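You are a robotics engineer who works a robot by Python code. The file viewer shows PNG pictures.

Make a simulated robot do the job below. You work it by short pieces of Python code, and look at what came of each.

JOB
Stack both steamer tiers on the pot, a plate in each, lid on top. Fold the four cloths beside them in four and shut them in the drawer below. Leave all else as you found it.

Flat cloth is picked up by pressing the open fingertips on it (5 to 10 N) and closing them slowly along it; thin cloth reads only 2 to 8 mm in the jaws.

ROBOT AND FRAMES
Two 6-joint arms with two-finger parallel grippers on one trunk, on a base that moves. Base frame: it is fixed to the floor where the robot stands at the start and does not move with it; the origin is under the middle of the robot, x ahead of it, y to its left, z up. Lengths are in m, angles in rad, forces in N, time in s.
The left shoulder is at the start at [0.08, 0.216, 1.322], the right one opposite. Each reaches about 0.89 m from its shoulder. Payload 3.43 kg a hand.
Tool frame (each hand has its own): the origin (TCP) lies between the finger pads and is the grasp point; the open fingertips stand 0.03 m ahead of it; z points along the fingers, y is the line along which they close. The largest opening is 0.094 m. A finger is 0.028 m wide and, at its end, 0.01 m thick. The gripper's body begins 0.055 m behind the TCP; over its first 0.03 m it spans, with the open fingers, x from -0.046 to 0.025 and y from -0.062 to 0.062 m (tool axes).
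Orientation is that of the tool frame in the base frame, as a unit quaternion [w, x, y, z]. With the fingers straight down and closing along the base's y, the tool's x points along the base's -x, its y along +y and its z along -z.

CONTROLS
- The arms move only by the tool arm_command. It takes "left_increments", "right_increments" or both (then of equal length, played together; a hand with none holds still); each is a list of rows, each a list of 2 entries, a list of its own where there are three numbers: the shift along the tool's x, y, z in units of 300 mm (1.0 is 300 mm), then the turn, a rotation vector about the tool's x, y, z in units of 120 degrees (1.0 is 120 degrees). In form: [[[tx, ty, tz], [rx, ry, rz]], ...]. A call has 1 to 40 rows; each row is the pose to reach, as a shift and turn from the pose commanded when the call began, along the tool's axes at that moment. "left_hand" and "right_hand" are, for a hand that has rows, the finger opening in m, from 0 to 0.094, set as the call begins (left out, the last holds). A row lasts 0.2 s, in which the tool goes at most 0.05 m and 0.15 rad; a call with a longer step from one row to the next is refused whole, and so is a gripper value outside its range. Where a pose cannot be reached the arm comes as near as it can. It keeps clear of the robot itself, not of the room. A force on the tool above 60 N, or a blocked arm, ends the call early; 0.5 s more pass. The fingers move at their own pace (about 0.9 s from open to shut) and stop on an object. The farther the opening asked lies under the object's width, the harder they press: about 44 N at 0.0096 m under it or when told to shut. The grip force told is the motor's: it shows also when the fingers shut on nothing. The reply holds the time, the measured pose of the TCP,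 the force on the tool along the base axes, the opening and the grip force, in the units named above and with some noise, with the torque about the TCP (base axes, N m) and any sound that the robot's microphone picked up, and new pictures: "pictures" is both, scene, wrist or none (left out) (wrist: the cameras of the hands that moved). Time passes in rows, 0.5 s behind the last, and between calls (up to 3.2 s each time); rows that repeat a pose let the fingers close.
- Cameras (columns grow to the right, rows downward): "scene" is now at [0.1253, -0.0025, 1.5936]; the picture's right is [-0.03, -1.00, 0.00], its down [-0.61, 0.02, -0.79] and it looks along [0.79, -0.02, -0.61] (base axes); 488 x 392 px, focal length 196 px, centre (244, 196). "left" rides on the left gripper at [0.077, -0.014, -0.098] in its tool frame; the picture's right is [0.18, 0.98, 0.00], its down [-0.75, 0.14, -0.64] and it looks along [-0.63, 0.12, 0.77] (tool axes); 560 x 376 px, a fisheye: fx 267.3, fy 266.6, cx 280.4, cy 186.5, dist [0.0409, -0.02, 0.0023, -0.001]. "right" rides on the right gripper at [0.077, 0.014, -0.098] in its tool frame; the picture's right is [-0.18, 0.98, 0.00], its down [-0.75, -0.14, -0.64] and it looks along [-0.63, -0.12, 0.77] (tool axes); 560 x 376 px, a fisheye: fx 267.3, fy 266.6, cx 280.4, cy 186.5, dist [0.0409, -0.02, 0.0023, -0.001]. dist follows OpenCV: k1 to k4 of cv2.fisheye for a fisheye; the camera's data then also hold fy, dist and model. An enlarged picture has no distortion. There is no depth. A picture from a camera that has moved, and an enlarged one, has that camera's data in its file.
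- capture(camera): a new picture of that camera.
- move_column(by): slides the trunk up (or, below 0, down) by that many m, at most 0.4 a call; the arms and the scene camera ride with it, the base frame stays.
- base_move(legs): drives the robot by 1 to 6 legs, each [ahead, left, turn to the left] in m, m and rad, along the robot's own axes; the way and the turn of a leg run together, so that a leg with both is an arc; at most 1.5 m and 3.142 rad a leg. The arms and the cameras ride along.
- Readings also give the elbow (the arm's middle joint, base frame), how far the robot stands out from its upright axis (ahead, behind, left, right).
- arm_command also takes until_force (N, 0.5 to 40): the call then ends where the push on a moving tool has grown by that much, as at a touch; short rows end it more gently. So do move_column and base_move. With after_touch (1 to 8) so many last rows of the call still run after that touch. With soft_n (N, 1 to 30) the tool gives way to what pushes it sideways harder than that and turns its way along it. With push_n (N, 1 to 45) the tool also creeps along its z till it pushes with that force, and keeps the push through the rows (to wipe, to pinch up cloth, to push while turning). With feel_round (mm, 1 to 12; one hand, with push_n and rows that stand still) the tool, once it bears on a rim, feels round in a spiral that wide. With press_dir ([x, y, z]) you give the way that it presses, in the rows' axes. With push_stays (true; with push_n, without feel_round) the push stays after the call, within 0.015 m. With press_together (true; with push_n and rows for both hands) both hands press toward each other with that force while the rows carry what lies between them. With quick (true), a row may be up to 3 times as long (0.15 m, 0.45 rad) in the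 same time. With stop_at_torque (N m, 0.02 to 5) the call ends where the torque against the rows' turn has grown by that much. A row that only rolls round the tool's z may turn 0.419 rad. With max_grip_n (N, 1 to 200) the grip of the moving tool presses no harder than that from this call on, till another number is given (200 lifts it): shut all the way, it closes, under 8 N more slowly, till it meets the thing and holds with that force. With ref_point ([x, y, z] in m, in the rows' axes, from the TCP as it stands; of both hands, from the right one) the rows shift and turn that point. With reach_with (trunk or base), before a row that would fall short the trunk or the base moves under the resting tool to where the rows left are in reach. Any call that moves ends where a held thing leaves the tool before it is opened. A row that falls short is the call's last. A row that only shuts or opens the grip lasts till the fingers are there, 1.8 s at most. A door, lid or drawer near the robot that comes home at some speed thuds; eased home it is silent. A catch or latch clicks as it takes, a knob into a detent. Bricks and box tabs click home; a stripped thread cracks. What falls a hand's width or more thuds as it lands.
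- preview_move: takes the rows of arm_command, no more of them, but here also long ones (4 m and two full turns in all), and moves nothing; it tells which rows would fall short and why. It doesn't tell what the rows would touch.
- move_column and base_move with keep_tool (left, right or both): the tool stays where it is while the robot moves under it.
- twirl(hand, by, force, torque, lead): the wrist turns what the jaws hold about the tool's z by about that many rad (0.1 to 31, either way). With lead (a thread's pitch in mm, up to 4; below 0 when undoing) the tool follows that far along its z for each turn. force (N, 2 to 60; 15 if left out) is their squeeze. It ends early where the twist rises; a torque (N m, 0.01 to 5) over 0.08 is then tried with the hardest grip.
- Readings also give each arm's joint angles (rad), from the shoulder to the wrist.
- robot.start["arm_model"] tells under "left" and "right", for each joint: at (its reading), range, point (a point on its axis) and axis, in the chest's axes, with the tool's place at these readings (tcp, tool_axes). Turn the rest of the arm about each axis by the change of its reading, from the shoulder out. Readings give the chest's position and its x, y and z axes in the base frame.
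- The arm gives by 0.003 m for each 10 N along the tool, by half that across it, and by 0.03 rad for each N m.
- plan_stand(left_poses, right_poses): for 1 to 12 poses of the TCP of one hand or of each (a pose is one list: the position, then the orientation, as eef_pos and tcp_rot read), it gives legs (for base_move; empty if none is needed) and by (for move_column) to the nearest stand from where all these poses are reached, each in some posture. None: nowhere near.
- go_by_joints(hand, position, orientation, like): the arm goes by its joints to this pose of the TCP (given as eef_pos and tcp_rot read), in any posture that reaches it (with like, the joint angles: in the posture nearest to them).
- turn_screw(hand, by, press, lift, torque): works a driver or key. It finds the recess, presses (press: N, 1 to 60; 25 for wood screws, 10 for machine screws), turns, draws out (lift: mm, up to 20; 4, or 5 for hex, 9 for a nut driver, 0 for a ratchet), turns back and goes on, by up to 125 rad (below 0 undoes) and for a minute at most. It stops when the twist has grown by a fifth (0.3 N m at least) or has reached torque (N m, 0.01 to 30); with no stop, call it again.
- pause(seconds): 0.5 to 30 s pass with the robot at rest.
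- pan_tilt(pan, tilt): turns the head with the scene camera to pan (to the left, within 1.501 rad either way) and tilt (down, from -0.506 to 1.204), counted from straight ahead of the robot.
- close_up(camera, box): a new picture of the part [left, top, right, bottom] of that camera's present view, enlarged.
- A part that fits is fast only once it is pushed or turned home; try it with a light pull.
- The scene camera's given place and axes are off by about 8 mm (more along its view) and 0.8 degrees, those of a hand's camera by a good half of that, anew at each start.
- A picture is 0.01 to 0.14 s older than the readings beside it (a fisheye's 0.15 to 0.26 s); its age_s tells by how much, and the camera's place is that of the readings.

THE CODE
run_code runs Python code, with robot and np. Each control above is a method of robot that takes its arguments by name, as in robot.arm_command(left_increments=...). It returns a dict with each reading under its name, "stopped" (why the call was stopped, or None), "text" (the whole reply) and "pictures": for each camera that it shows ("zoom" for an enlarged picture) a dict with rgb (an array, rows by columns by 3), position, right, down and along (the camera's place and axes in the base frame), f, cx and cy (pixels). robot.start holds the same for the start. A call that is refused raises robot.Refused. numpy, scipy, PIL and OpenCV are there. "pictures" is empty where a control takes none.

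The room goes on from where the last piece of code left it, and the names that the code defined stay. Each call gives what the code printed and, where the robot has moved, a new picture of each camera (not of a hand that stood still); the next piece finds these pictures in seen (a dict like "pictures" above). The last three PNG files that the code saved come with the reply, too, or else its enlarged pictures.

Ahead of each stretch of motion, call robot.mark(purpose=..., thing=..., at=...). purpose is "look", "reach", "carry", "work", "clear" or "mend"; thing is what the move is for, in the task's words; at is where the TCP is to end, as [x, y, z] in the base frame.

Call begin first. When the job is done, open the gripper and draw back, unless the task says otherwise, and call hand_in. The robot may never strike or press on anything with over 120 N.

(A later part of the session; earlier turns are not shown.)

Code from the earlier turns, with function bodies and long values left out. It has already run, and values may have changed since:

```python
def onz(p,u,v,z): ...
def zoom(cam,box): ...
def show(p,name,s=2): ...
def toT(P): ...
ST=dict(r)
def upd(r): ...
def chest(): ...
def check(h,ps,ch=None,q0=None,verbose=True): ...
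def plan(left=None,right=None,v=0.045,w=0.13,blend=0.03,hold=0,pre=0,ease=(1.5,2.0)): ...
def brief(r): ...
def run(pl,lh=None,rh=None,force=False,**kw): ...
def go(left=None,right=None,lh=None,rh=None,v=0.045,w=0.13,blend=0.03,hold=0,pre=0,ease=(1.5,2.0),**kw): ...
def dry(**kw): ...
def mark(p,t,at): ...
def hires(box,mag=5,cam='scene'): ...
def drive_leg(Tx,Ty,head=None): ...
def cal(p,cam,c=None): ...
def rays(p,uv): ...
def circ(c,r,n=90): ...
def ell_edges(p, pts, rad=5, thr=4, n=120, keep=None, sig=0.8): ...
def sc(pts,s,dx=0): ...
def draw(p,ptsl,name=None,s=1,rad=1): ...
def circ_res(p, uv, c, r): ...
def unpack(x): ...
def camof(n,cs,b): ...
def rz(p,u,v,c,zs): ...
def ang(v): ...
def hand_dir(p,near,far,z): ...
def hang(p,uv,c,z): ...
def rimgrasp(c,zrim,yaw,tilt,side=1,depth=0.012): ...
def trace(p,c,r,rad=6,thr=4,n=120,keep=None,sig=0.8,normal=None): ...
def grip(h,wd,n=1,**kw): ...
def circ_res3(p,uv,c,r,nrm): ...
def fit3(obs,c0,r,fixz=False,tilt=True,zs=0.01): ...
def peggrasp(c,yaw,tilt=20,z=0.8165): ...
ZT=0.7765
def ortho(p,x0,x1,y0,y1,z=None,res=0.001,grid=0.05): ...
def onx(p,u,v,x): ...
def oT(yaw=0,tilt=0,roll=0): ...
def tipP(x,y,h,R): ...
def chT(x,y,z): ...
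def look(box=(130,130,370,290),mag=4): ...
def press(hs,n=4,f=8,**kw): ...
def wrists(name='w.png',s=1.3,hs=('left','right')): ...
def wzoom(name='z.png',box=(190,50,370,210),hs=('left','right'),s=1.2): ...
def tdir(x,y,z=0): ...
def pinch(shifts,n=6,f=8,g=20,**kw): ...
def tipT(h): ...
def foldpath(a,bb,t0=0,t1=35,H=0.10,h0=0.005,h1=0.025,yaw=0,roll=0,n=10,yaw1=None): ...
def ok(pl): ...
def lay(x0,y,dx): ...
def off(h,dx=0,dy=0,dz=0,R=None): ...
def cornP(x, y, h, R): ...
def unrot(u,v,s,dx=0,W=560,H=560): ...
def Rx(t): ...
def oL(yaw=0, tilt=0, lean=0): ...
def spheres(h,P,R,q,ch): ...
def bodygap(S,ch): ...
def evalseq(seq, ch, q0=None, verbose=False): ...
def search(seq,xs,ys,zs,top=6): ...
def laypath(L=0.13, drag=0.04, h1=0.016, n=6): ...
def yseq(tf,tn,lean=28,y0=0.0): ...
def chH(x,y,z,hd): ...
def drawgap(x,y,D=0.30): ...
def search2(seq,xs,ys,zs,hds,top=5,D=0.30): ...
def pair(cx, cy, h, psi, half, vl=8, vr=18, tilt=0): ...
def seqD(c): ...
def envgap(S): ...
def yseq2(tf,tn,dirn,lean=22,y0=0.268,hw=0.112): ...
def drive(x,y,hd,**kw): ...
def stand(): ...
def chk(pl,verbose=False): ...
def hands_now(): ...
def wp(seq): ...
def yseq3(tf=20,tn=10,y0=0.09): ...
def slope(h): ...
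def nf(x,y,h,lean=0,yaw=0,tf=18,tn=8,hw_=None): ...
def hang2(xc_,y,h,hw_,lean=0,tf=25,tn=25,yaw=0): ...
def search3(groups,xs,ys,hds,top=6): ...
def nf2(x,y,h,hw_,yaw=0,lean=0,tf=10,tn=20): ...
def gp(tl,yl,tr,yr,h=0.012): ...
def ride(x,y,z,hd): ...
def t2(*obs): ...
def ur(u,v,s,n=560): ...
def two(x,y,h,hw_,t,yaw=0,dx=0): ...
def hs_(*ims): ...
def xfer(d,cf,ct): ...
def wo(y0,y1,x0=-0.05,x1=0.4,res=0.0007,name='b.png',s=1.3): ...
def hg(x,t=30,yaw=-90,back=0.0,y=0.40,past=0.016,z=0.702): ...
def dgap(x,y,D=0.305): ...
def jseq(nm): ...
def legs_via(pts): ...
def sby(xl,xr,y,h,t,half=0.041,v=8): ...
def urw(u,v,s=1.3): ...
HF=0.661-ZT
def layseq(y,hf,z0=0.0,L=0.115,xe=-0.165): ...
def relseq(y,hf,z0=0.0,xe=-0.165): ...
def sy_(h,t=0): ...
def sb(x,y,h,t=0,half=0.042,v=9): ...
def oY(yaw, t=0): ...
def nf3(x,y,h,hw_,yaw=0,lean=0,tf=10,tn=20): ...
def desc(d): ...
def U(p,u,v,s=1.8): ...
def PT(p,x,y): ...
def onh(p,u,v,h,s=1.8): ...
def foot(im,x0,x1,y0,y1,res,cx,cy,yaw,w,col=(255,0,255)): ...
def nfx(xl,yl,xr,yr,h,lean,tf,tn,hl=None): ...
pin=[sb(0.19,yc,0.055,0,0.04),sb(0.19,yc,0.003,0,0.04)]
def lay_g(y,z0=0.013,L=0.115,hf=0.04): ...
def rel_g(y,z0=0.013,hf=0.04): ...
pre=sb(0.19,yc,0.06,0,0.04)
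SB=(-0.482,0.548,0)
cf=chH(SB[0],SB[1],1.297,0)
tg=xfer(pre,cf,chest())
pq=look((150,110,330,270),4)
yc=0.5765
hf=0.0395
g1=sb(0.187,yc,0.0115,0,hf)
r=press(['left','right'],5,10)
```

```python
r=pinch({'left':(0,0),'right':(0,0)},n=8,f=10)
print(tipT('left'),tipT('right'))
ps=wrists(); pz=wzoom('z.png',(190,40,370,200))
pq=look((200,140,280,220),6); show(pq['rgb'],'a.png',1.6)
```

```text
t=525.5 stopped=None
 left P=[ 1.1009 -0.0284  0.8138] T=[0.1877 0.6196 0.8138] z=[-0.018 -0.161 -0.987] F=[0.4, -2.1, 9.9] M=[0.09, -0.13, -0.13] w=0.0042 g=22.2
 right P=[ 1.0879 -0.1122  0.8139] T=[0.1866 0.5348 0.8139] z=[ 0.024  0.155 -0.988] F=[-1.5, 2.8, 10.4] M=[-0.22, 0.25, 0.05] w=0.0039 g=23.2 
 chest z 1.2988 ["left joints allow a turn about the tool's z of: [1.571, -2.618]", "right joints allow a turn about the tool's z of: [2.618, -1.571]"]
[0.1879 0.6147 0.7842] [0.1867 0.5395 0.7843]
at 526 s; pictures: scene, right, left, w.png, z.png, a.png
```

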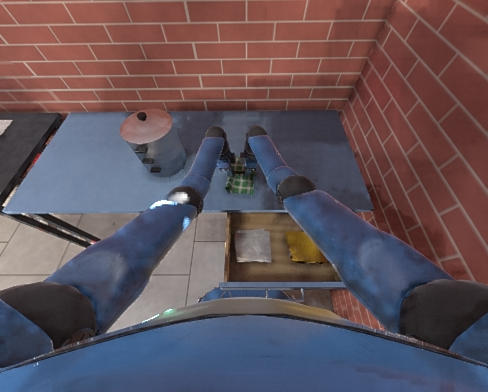

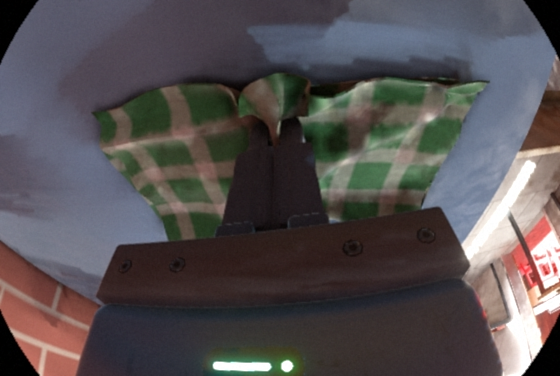

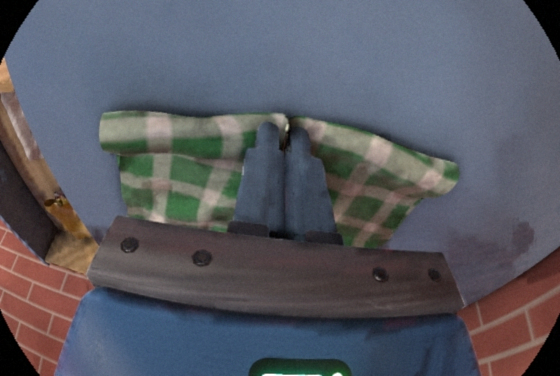

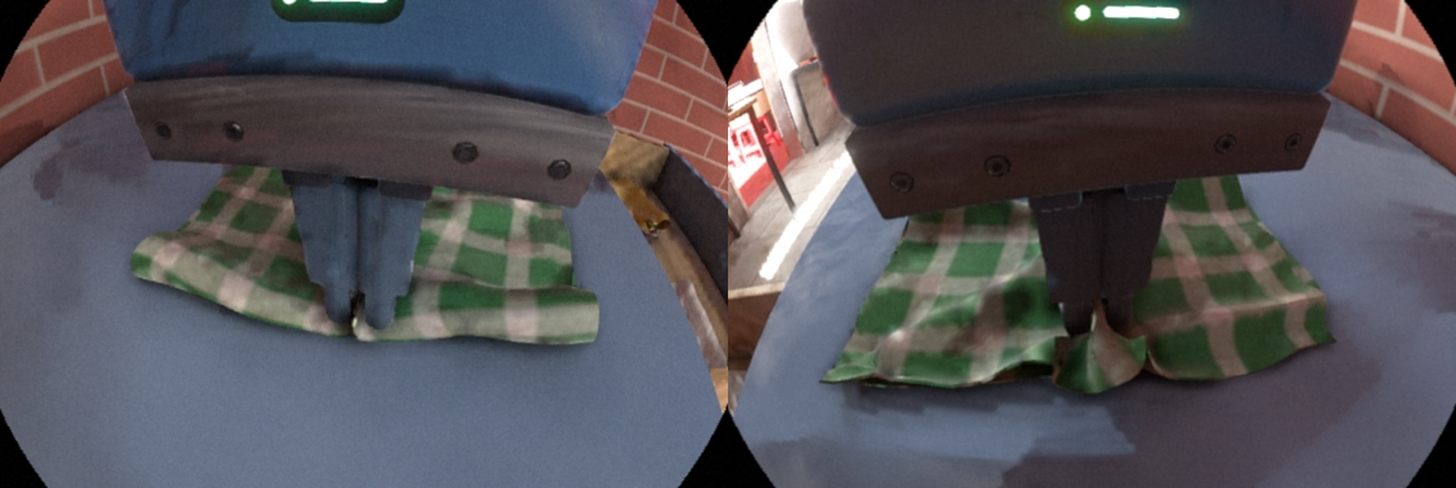

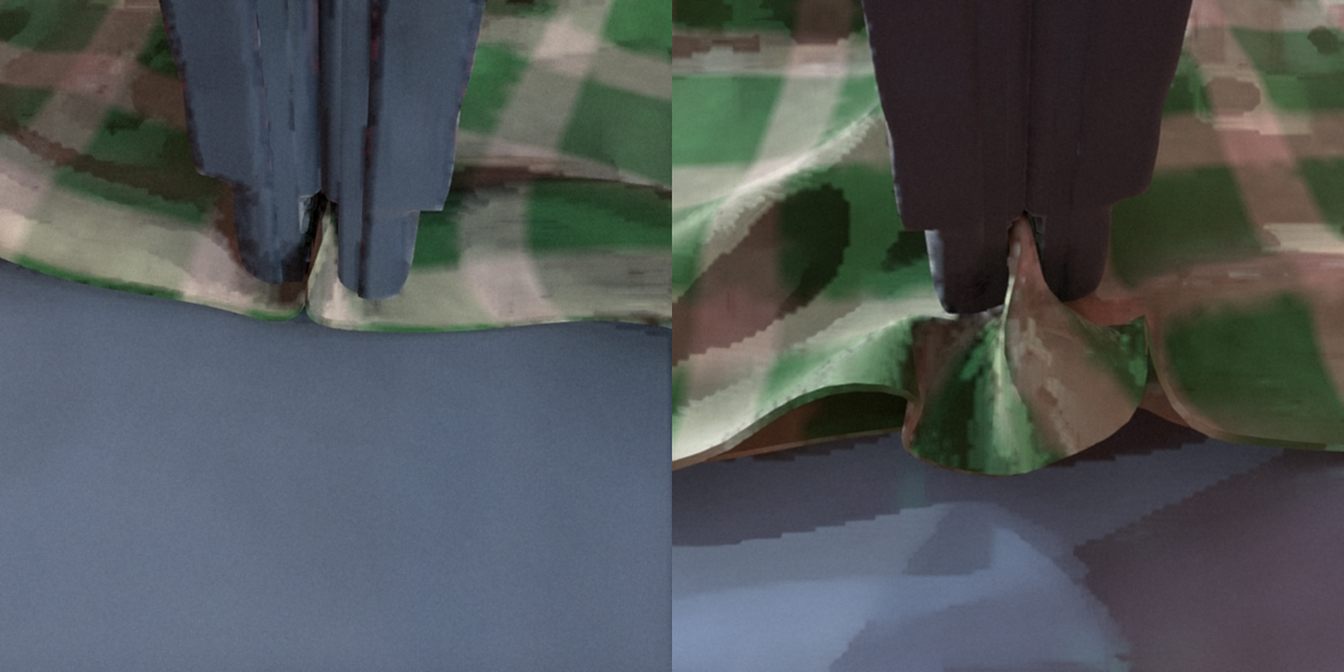

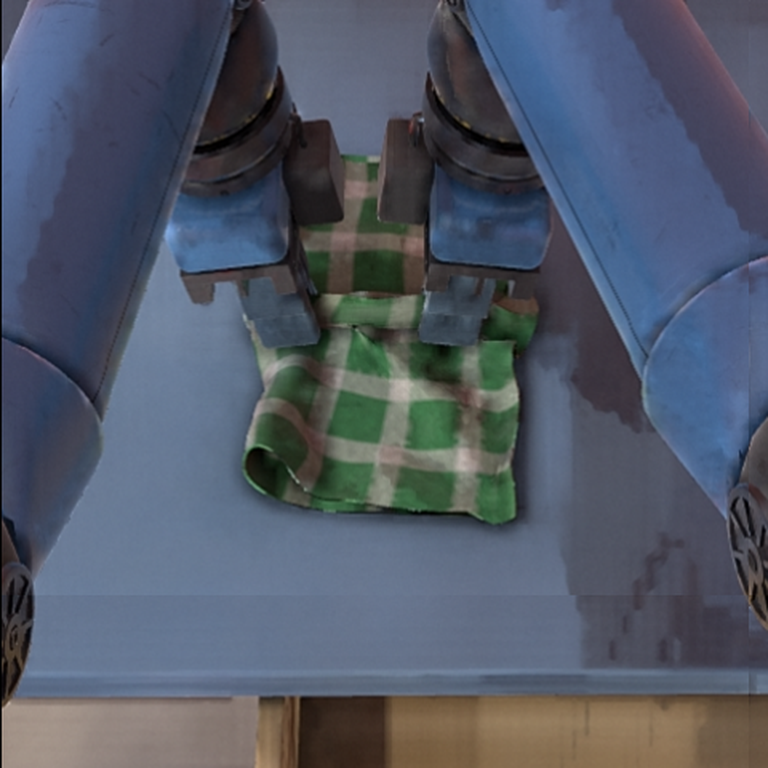

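```python
hf=0.0385
u1=sb(0.180,0.576,0.066,2,hf)
mark('carry','green cloth',sb(-0.173,0.517,HF+0.035,24,hf)['right'][0])
r=run(ok(chk(plan(**wp([u1]),v=0.016,hold=0))),lh=0.0,rh=0.0,max_grip_n=200)
ps=wrists(); pz=wzoom('z.png',(170,10,390,200))
pq=look((200,140,280,220),6); show(pq['rgb'],'a.png',1.6)
```

```text
joint margin, arm gap, room gap, body gap [0.3   0.014 0.088 0.078]
left rows 6 min margin 0.300 at 5, max joint step 0.08 end q [-0.19  0.71  0.    1.06  0.15 -1.71 -1.36]
right rows 6 min margin 0.361 at 5, max joint step 0.10 end q [-0.29  0.76  0.    0.96  0.14 -1.65 -1.26]
t=527.2 stopped=None
 left P=[ 1.0914 -0.0279  0.8656] T=[0.1782 0.6188 0.8656] z=[ 0.007 -0.155 -0.988] F=[1.1, -1.0, -0.3] M=[-0.38, 0.13, -0.12] w=0.0036 g=43.5
 right P=[ 1.0802 -0.1132  0.8654] T=[0.1791 0.5327 0.8654] z=[ 0.048  0.153 -0.987] F=[2.0, 4.1, 0.8] M=[-0.06, 0.38, -0.04] w=0.0036 g=44.0 
 chest z 1.2988 ["left joints allow a turn about the tool's z of: [1.571, -2.618]", "right joints allow a turn about the tool's z of: [2.618, -1.745]"]
at 527 s; pictures: scene, right, left, w.png, z.png, a.png
```

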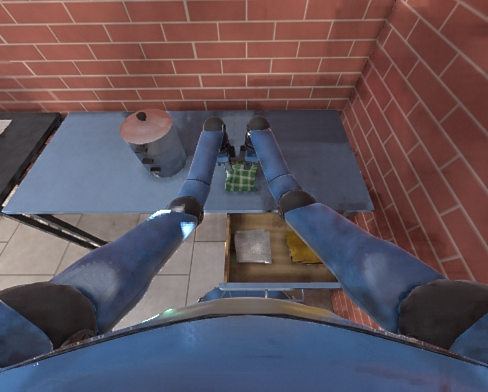

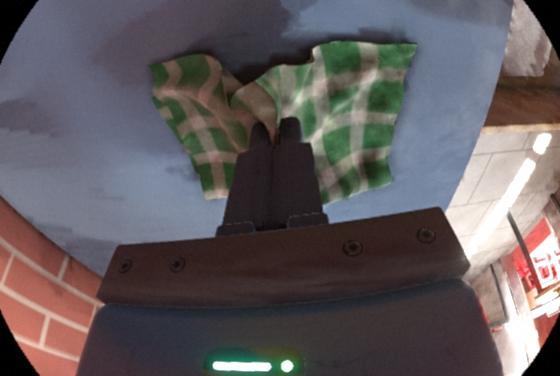

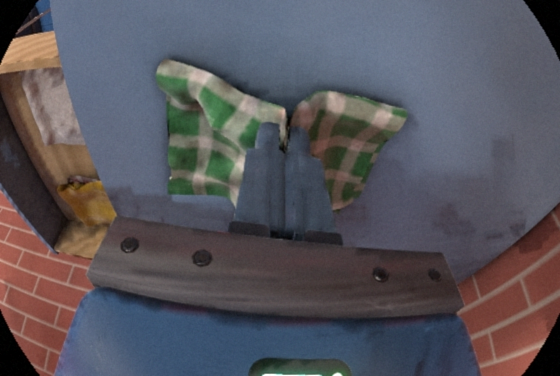

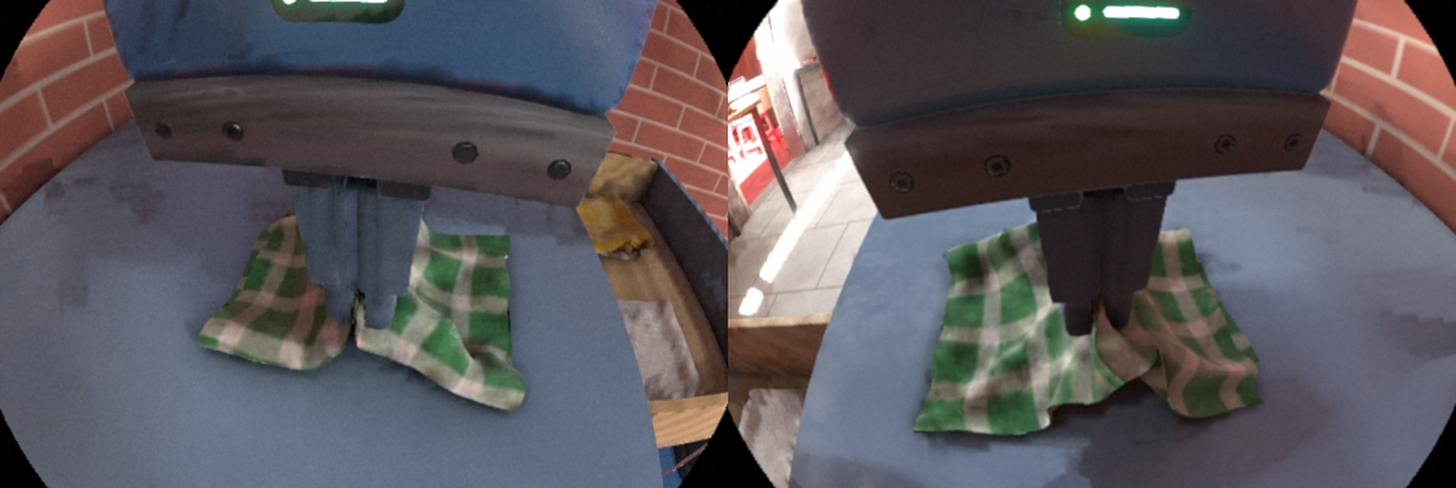

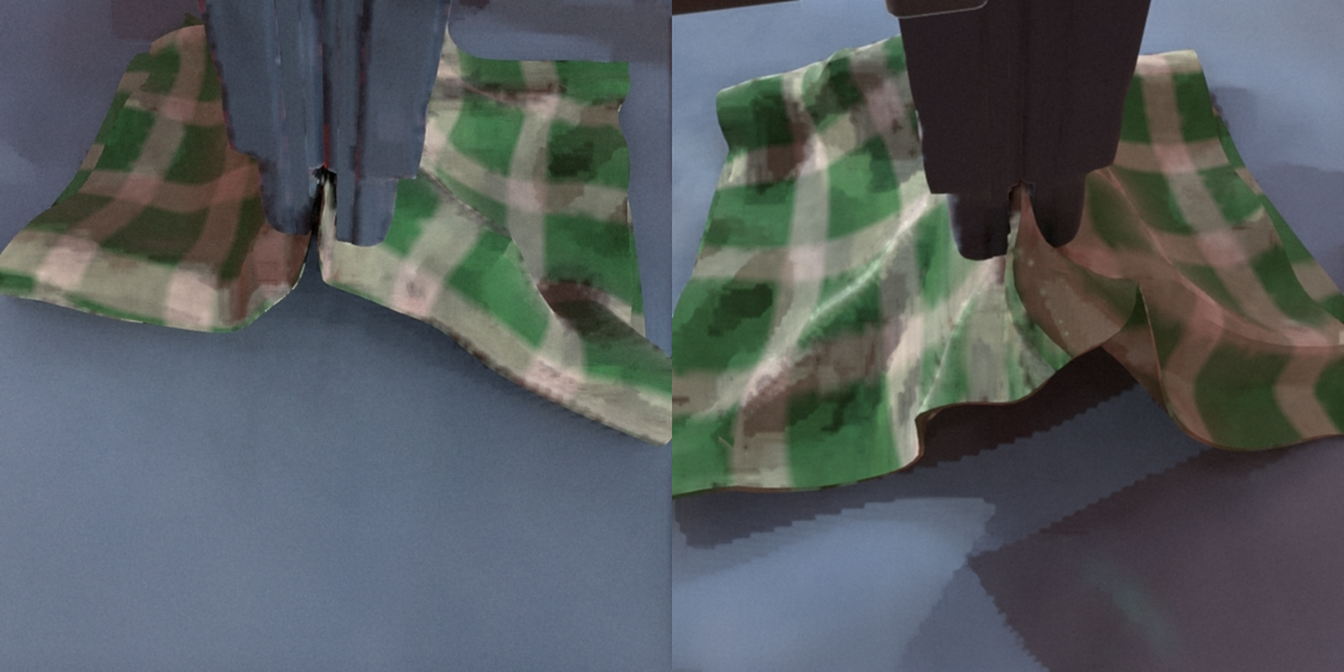

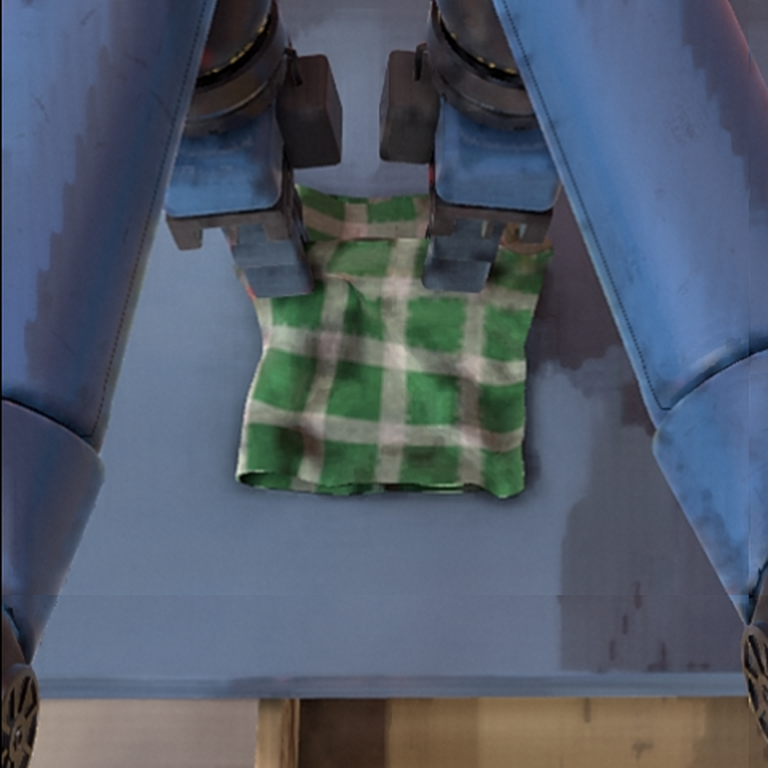

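```python
hf=0.038; yl=0.521
r=upd(robot.move_column(by=1.39-chest()[0][2])); brief(r)
car=[sb(0.10,0.555,0.158,12,hf),sb(0,0.53,0.152,19,hf),sb(-0.035,yl,0.125,17,hf),sb(-0.037,yl,0.065,9,hf)]
r=run(ok(chk(plan(**wp(car),v=0.028,blend=0.03,ease=(2.5,3),hold=1))))
ps=wrists(); pz=wzoom('z.png',(150,0,410,200))
pq=look((190,190,310,300),5); show(pq['rgb'],'a.png',1.5)
```

```text
t=528.9 stopped=None
 left P=[ 1.092  -0.0278  0.9563] T=[0.1788 0.6189 0.9563] z=[ 0.007 -0.155 -0.988] F=[0.9, -2.5, 0.5] M=[-0.23, 0.0, 0.0] w=0.0036 g=44.0
 right P=[ 1.0801 -0.1134  0.9553] T=[0.1791 0.5325 0.9553] z=[ 0.049  0.154 -0.987] F=[1.6, 4.2, 3.1] M=[-0.08, 0.31, 0.18] w=0.0036 g=43.7 
 chest z 1.3899 
joint margin, arm gap, room gap, body gap [0.248 0.014 0.126 0.038]
left rows 15 min margin 0.248 at 3, max joint step 0.17 end q [-0.47  0.03  0.    1.8   0.07 -1.61 -1.11]
right rows 15 min margin 0.258 at 5, max joint step 0.19 end q [-0.35 -0.02  0.    1.86  0.09 -1.63 -1.22]
t=533.1 stopped=None
 left P=[ 0.8649 -0.0506  0.8712] T=[-0.0428  0.5644  0.8712] z=[ 0.134 -0.181 -0.974] F=[-0.4, -2.0, 1.4] M=[-0.31, -0.07, -0.05] w=0.0036 g=44.3
 right P=[ 0.8536 -0.1363  0.8706] T=[-0.042   0.478   0.8706] z=[ 0.18   0.129 -0.975] F=[2.8, 5.3, 1.8] M=[-0.15, 0.52, 0.28] w=0.0035 g=44.3 
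 chest z 1.3899 ["left joints allow a turn about the tool's z of: [1.745, -2.618]", "right joints allow a turn about the tool's z of: [2.618, -1.745]"]
at 533 s; pictures: scene, right, left, w.png, z.png, a.png
```

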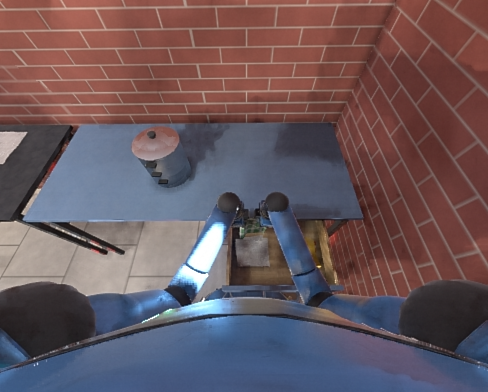

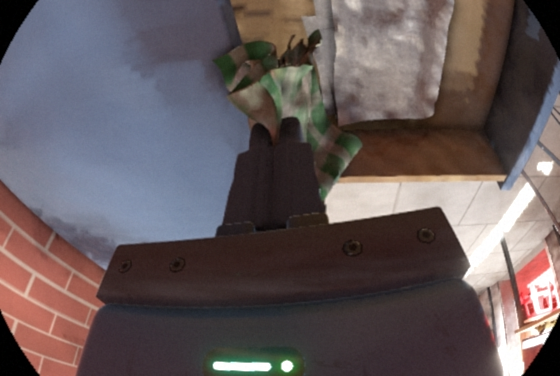

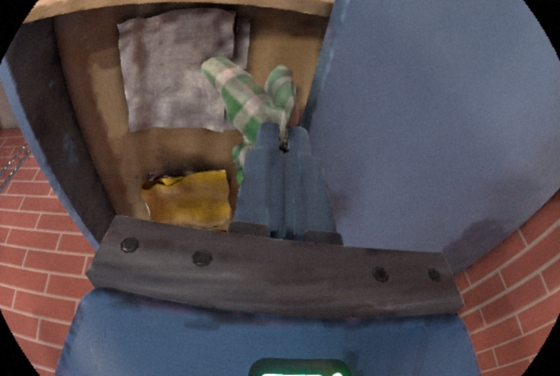

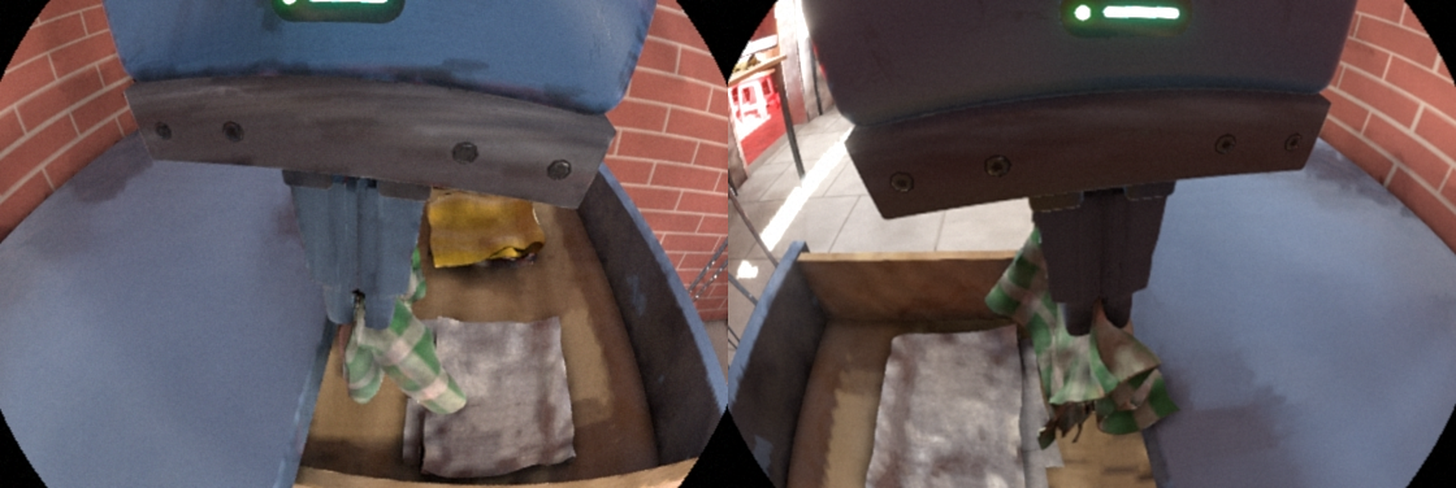

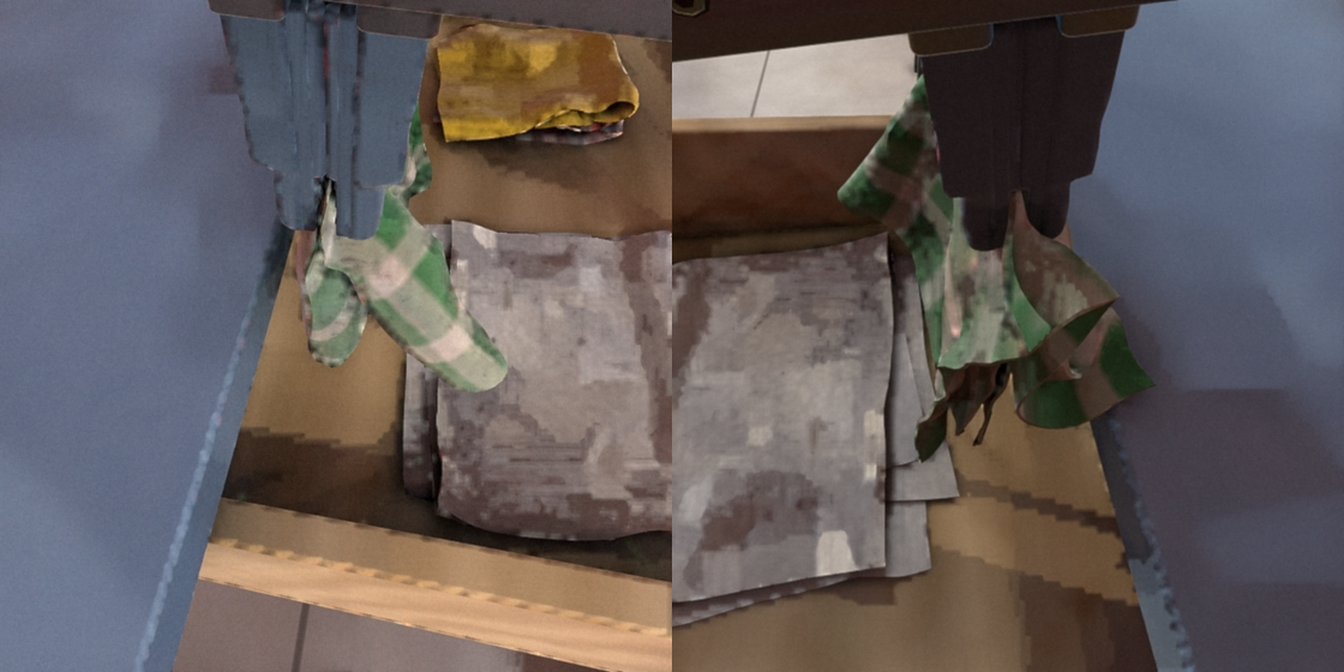

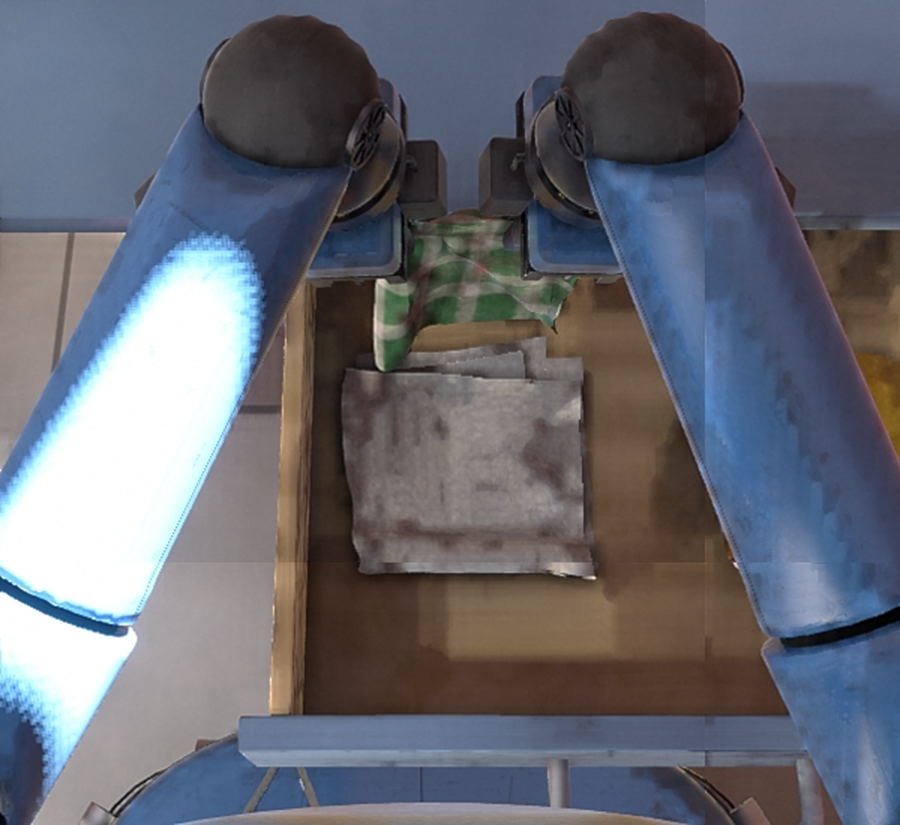

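```python
def Z(p,u,v,s=1.2): a,b=ur(u,v,s); return (p,a,b,1)
print('near flap, left corner'); t2(Z(pz[0],492,380),Z(pz[1],845-672,197),(pq,392,368,1.5))
print('near flap, right corner'); t2(Z(pz[1],922-672,458),(pq,556,330,1.5))
print('far flap left corner ray at h=-0.055', toT(onz(pz[0],*ur(330,360,1.2),ZT-0.055)))
for u,v in((950,432),(978,442),(1150,385),(1020,420)): print((u,v),toT(onz(pz[1],*ur(u-672,v,1.2),ZT-0.055)))
print(tipT('left'),tipT('right'))
show(ortho(pq,-0.30,0.02,0.38,0.68,z=0.661+0.012,res=0.0004),'b.png',1.1)
```

```text
near flap, left corner
[-0.0879  0.5663 -0.035 ] [0.0032 0.0026 0.0045]
near flap, right corner
[-0.0569  0.4579 -0.0618] [0.0004 0.0004]
far flap left corner ray at h=-0.055 [-0.0193  0.5603  0.7215]
(950, 432) [-0.0455  0.4635  0.7215]
(978, 442) [-0.0351  0.4585  0.7215]
(1150, 385) [0.0435 0.47   0.7215]
(1020, 420) [-0.017   0.464   0.7215]
[-0.0381  0.5596  0.842 ] [-0.0371  0.4826  0.8413]
at 533 s; pictures: b.png
```

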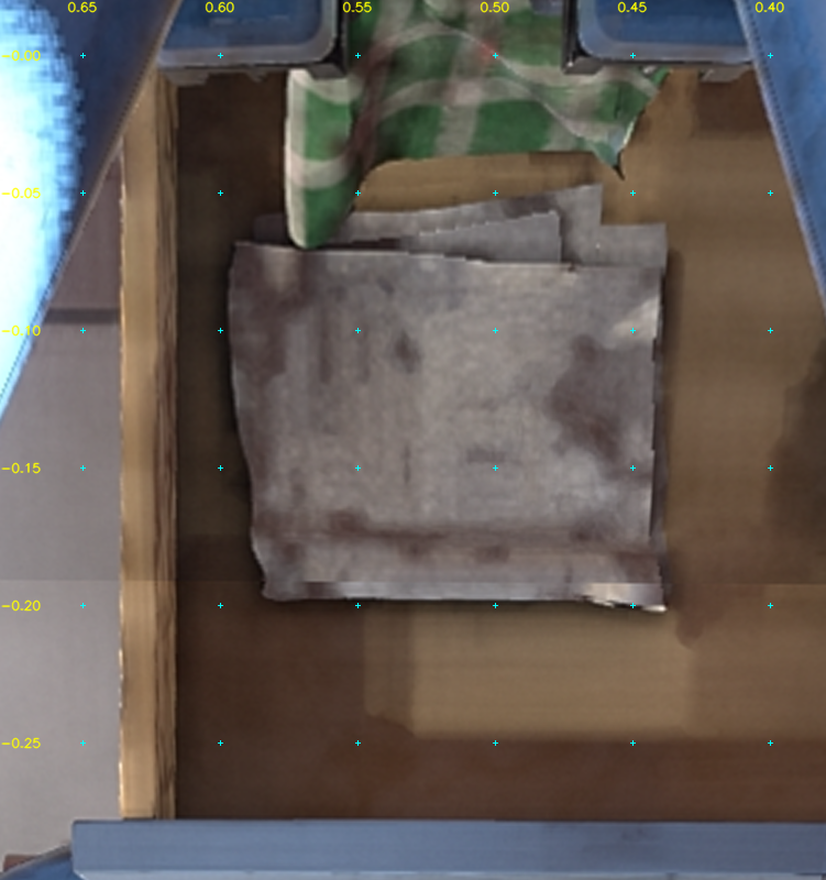

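```python
h0=HF+0.013; hf=0.0378; yl=0.521
s1=sb(-0.054,yl,h0+0.135,30,hf)
rest=[sb(-0.08,yl,h0+0.112,30,hf),sb(-0.125,yl,h0+0.068,27,hf),sb(-0.165,yl,h0+0.034,25,hf),sb(-0.18,yl,h0+0.022,24,hf)]
print(np.round(evalseq([s1]+rest,chest(),verbose=True),3))
r=run(ok(chk(plan(**wp([s1]),v=0.02,w=0.09,ease=(2,2.5),hold=1))))
pz=wzoom('z.png',(150,0,410,200))
pq=look((190,190,310,300),5); show(pq['rgb'],'a.png',1.5)
```

```text
[0.663 0.013 0.13  0.035] {'left': [-0.63, -0.21, 0.0, 1.84, -0.18, -1.12, -0.95], 'right': [-0.48, -0.28, 0.0, 1.9, -0.1, -1.09, -1.11]}
[0.692 0.013 0.125 0.032] {'left': [-0.68, -0.26, 0.0, 1.82, -0.22, -1.06, -0.87], 'right': [-0.53, -0.33, 0.0, 1.87, -0.14, -1.01, -1.04]}
[0.765 0.013 0.128 0.022] {'left': [-0.78, -0.31, 0.0, 1.73, -0.24, -0.99, -0.75], 'right': [-0.61, -0.39, 0.0, 1.79, -0.16, -0.93, -0.93]}
[0.726 0.013 0.15  0.011] {'left': [-0.88, -0.34, 0.0, 1.66, -0.28, -0.93, -0.6], 'right': [-0.72, -0.43, 0.0, 1.71, -0.21, -0.86, -0.78]}
[0.717 0.013 0.16  0.007] {'left': [-0.93, -0.34, 0.0, 1.63, -0.29, -0.91, -0.55], 'right': [-0.76, -0.44, 0.0, 1.68, -0.22, -0.85, -0.73]}
[0.663 0.013 0.125 0.007]
joint margin, arm gap, room gap, body gap [0.408 0.013 0.13  0.035]
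left rows 8 min margin 0.420 at 0, max joint step 0.10 end q [-0.63 -0.21  0.    1.84 -0.18 -1.12 -0.95]
right rows 8 min margin 0.408 at 0, max joint step 0.11 end q [-0.48 -0.28  0.    1.9  -0.1  -1.09 -1.11]
t=535.2 stopped=None
 left P=[ 0.8396 -0.048   0.8347] T=[-0.0682  0.5634  0.8347] z=[ 0.463 -0.225 -0.858] F=[1.8, 0.8, 1.2] M=[-0.14, 0.38, -0.13] w=0.0036 g=43.7
 right P=[ 0.8279 -0.1325  0.8344] T=[-0.0679  0.4781  0.8344] z=[ 0.509  0.084 -0.857] F=[4.0, 0.7, 1.2] M=[0.15, 0.69, 0.18] w=0.0034 g=44.2 
 chest z 1.3899 ["left joints allow a turn about the tool's z of: [1.92, -2.618]", "right joints allow a turn about the tool's z of: [2.618, -1.745]"]
at 536 s; pictures: scene, right, left, z.png, a.png
```

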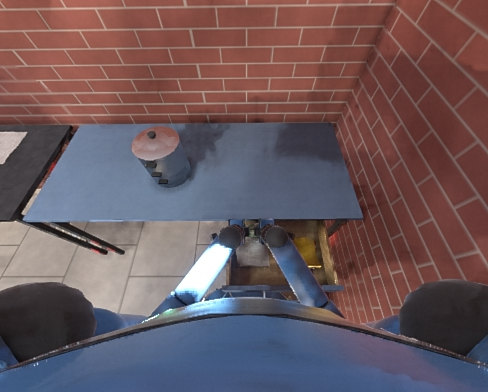

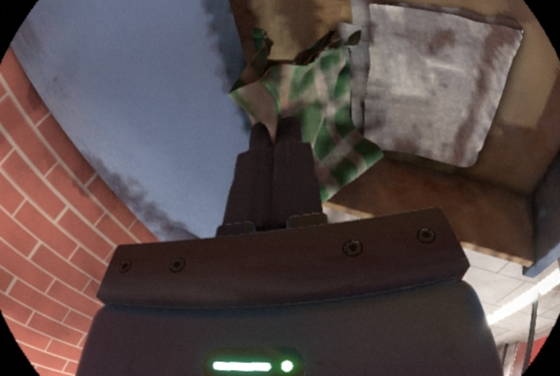

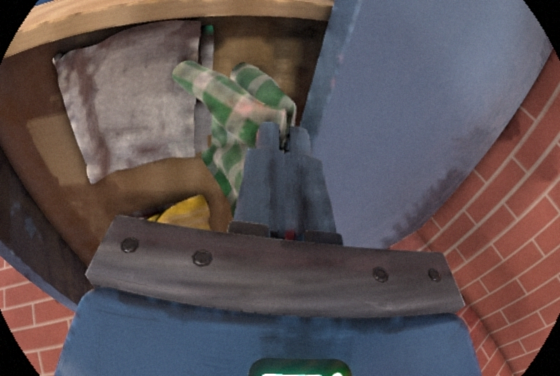

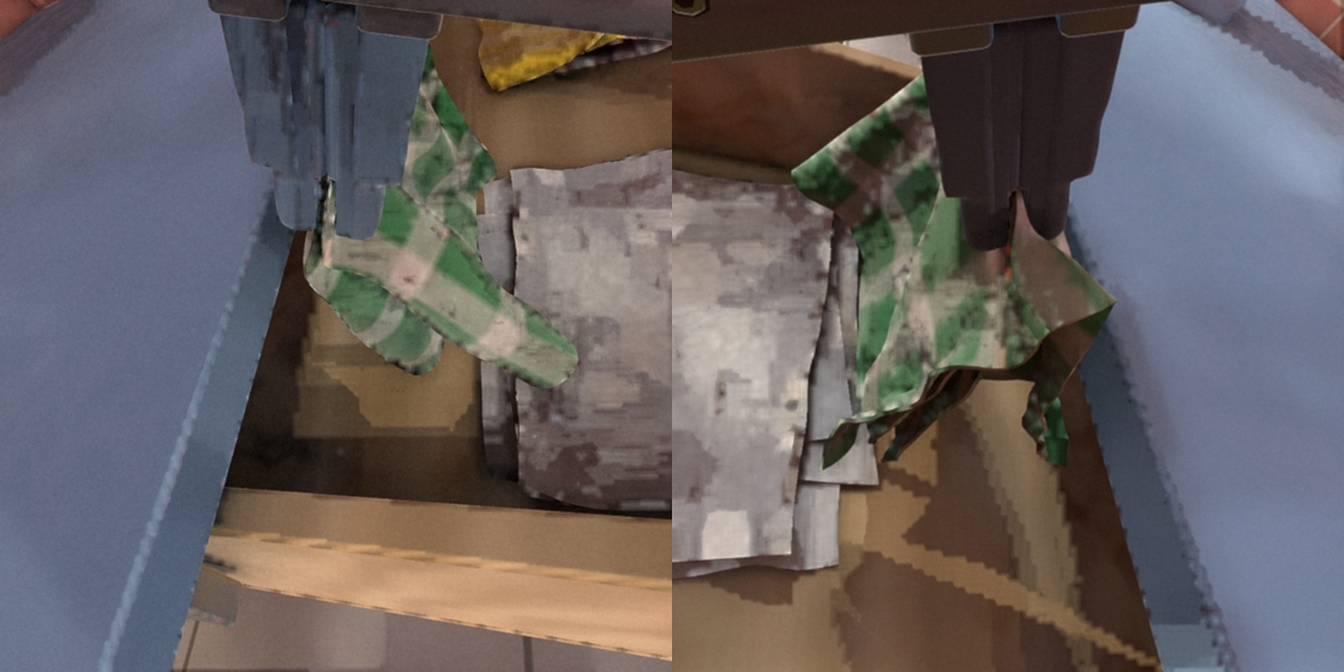

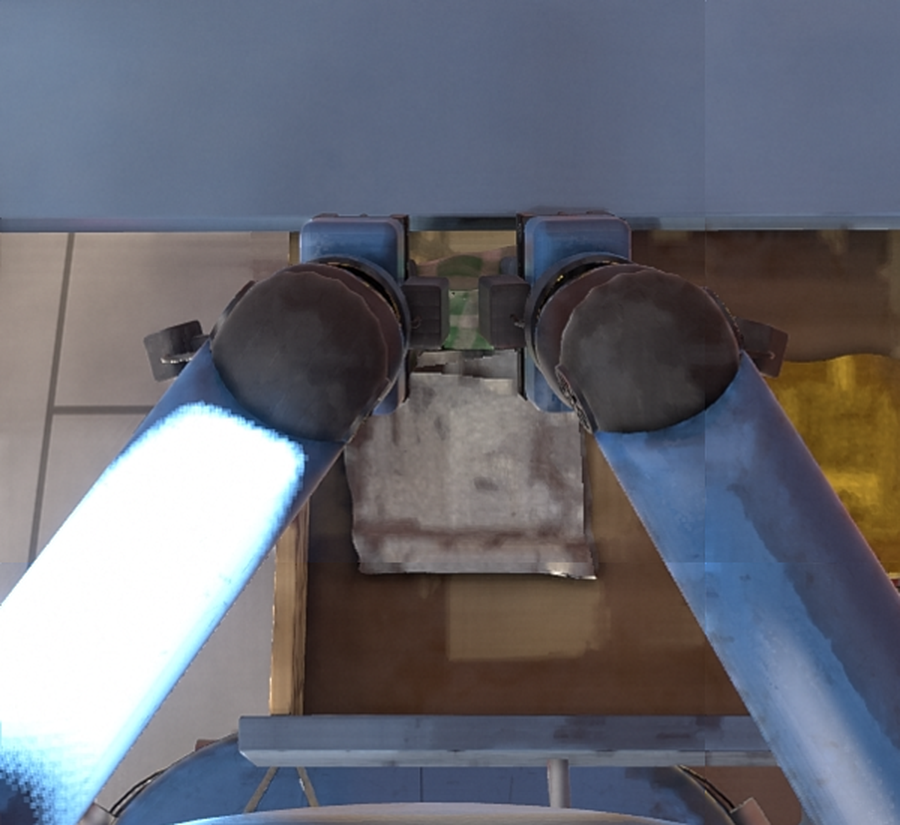

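```python
print('near flap, left corner'); Cn=t2(Z(pz[0],572,372),Z(pz[1],795-672,175))
print('near flap, right corner'); t2(Z(pz[0],494,168),Z(pz[1],826-672,466))
print(tipT('left')-[0,0,ZT],tipT('right')-[0,0,ZT],HF)
```

```text
near flap, left corner
[-0.0927  0.5699 -0.0699] [0.0002 0.0002]
near flap, right corner
[-0.0664  0.4547 -0.0862] [0.0002 0.0002]
[-0.0535  0.5587  0.0325] [-0.0532  0.4828  0.0322] -0.11549999999999994
at 536 s; pictures: none, as the robot has not moved
```

```python
s2=[sb(-0.062,yl,h0+0.116,31,hf),sb(-0.098,yl,h0+0.099,31,hf),sb(-0.125,yl,h0+0.08,29,hf)]
r=run(ok(chk(plan(**wp(s2),v=0.014,w=0.09,blend=0.012,ease=(2,2),hold=0))))
pz=wzoom('z.png',(150,0,410,200))
print(tipT('left')-[0,0,ZT])
```

```text
joint margin, arm gap, room gap, body gap [0.672 0.013 0.119 0.022]
left rows 9 min margin 0.730 at 0, max joint step 0.04 end q [-0.8  -0.32  0.    1.77 -0.28 -0.99 -0.72]
right rows 9 min margin 0.672 at 0, max joint step 0.04 end q [-0.63 -0.41  0.    1.83 -0.2  -0.93 -0.9 ]
t=538.3 stopped=None
 left P=[ 0.7692 -0.0377  0.7804] T=[-0.1394  0.5637  0.7804] z=[ 0.453 -0.216 -0.865] F=[0.8, 0.7, 1.6] M=[-0.2, 0.12, 0.0] w=0.0036 g=44.0
 right P=[ 0.7568 -0.1221  0.7797] T=[-0.1398  0.4784  0.7797] z=[ 0.502  0.089 -0.86 ] F=[3.2, 1.5, -0.7] M=[0.19, 0.46, 0.12] w=0.0034 g=43.9 
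 chest z 1.3899 ["left joints allow a turn about the tool's z of: [2.269, -2.618]", "right joints allow a turn about the tool's z of: [2.618, -2.094]"]
[-0.125   0.5592 -0.022 ]
at 538 s; pictures: scene, right, left, z.png
```

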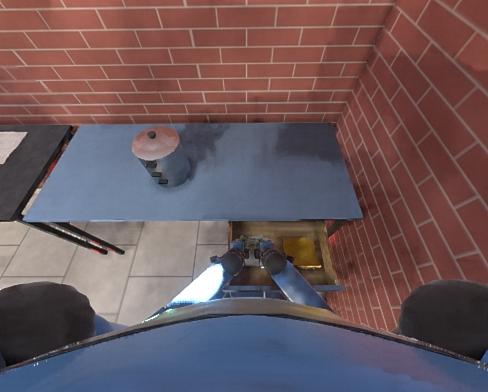

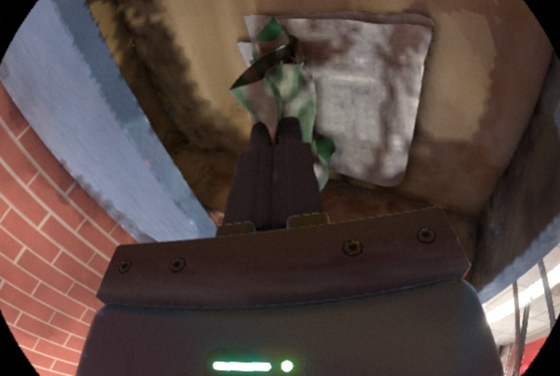

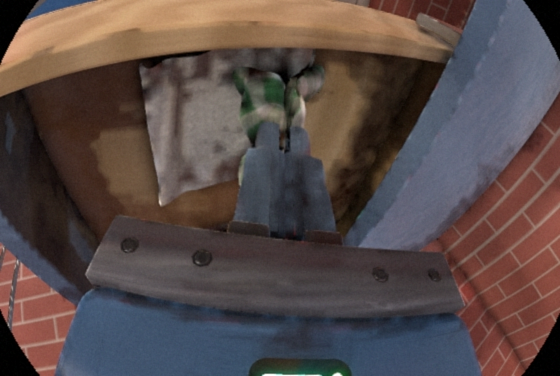

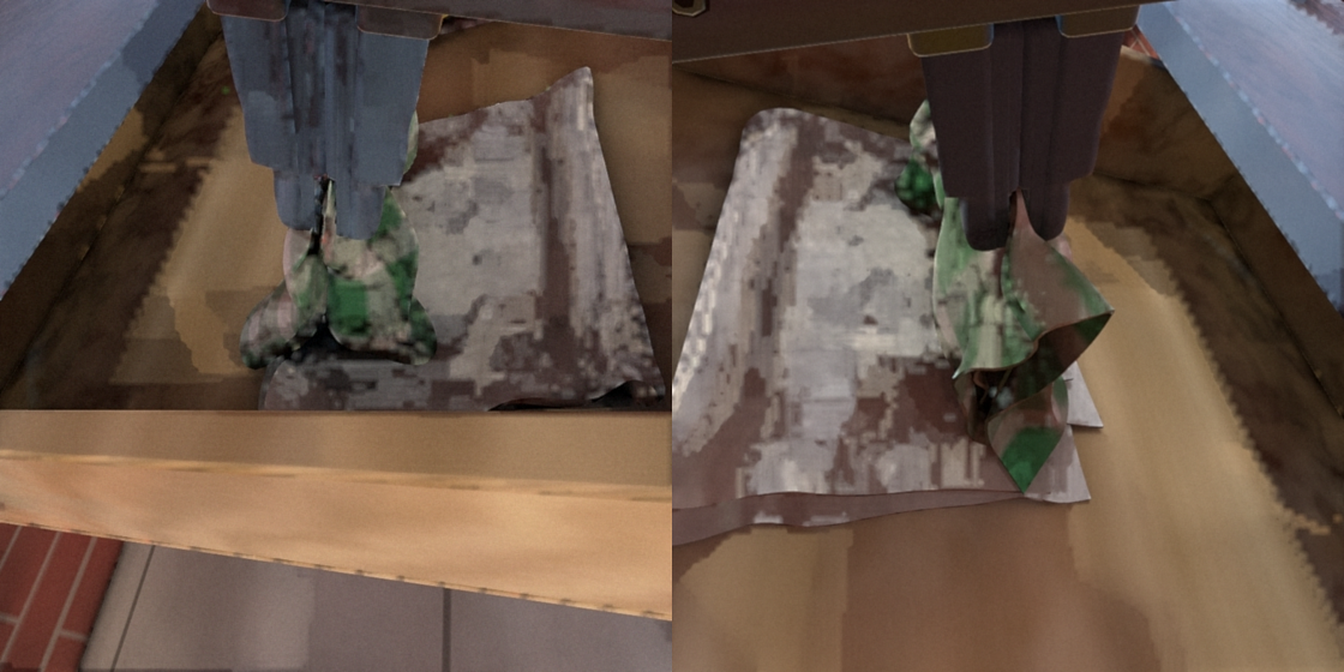

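```python
print('near flap, left corner'); Cn=t2(Z(pz[0],430,352),Z(pz[1],900-672,185))
print('far flap left', toT(onz(pz[0],*ur(250,355,1.2),ZT-0.104)))
print('far flap right', toT(onz(pz[1],*ur(1025-672,490,1.2),ZT-0.10)),'near flap right',toT(onz(pz[1],*ur(985-672,438,1.2),ZT-0.102)))
zl=cal(zoom('left',(215,45,335,140)),'left'); zr=cal(zoom('right',(270,110,370,200)),'right')
show(hs_(np.rot90(zl['rgb'],2),np.rot90(zr['rgb'],2)),'z.png',1.3)
z=zoom('scene',(232,228,272,268)); show(z,'a.png',1.6)
```

```text
near flap, left corner
[-0.1181  0.5669 -0.1136] [0.0001 0.0001]
far flap left [-0.0427  0.5693  0.6725]
far flap right [-0.0868  0.4332  0.6765] near flap right [-0.0973  0.4491  0.6745]
at 538 s; pictures: z.png, a.png
```

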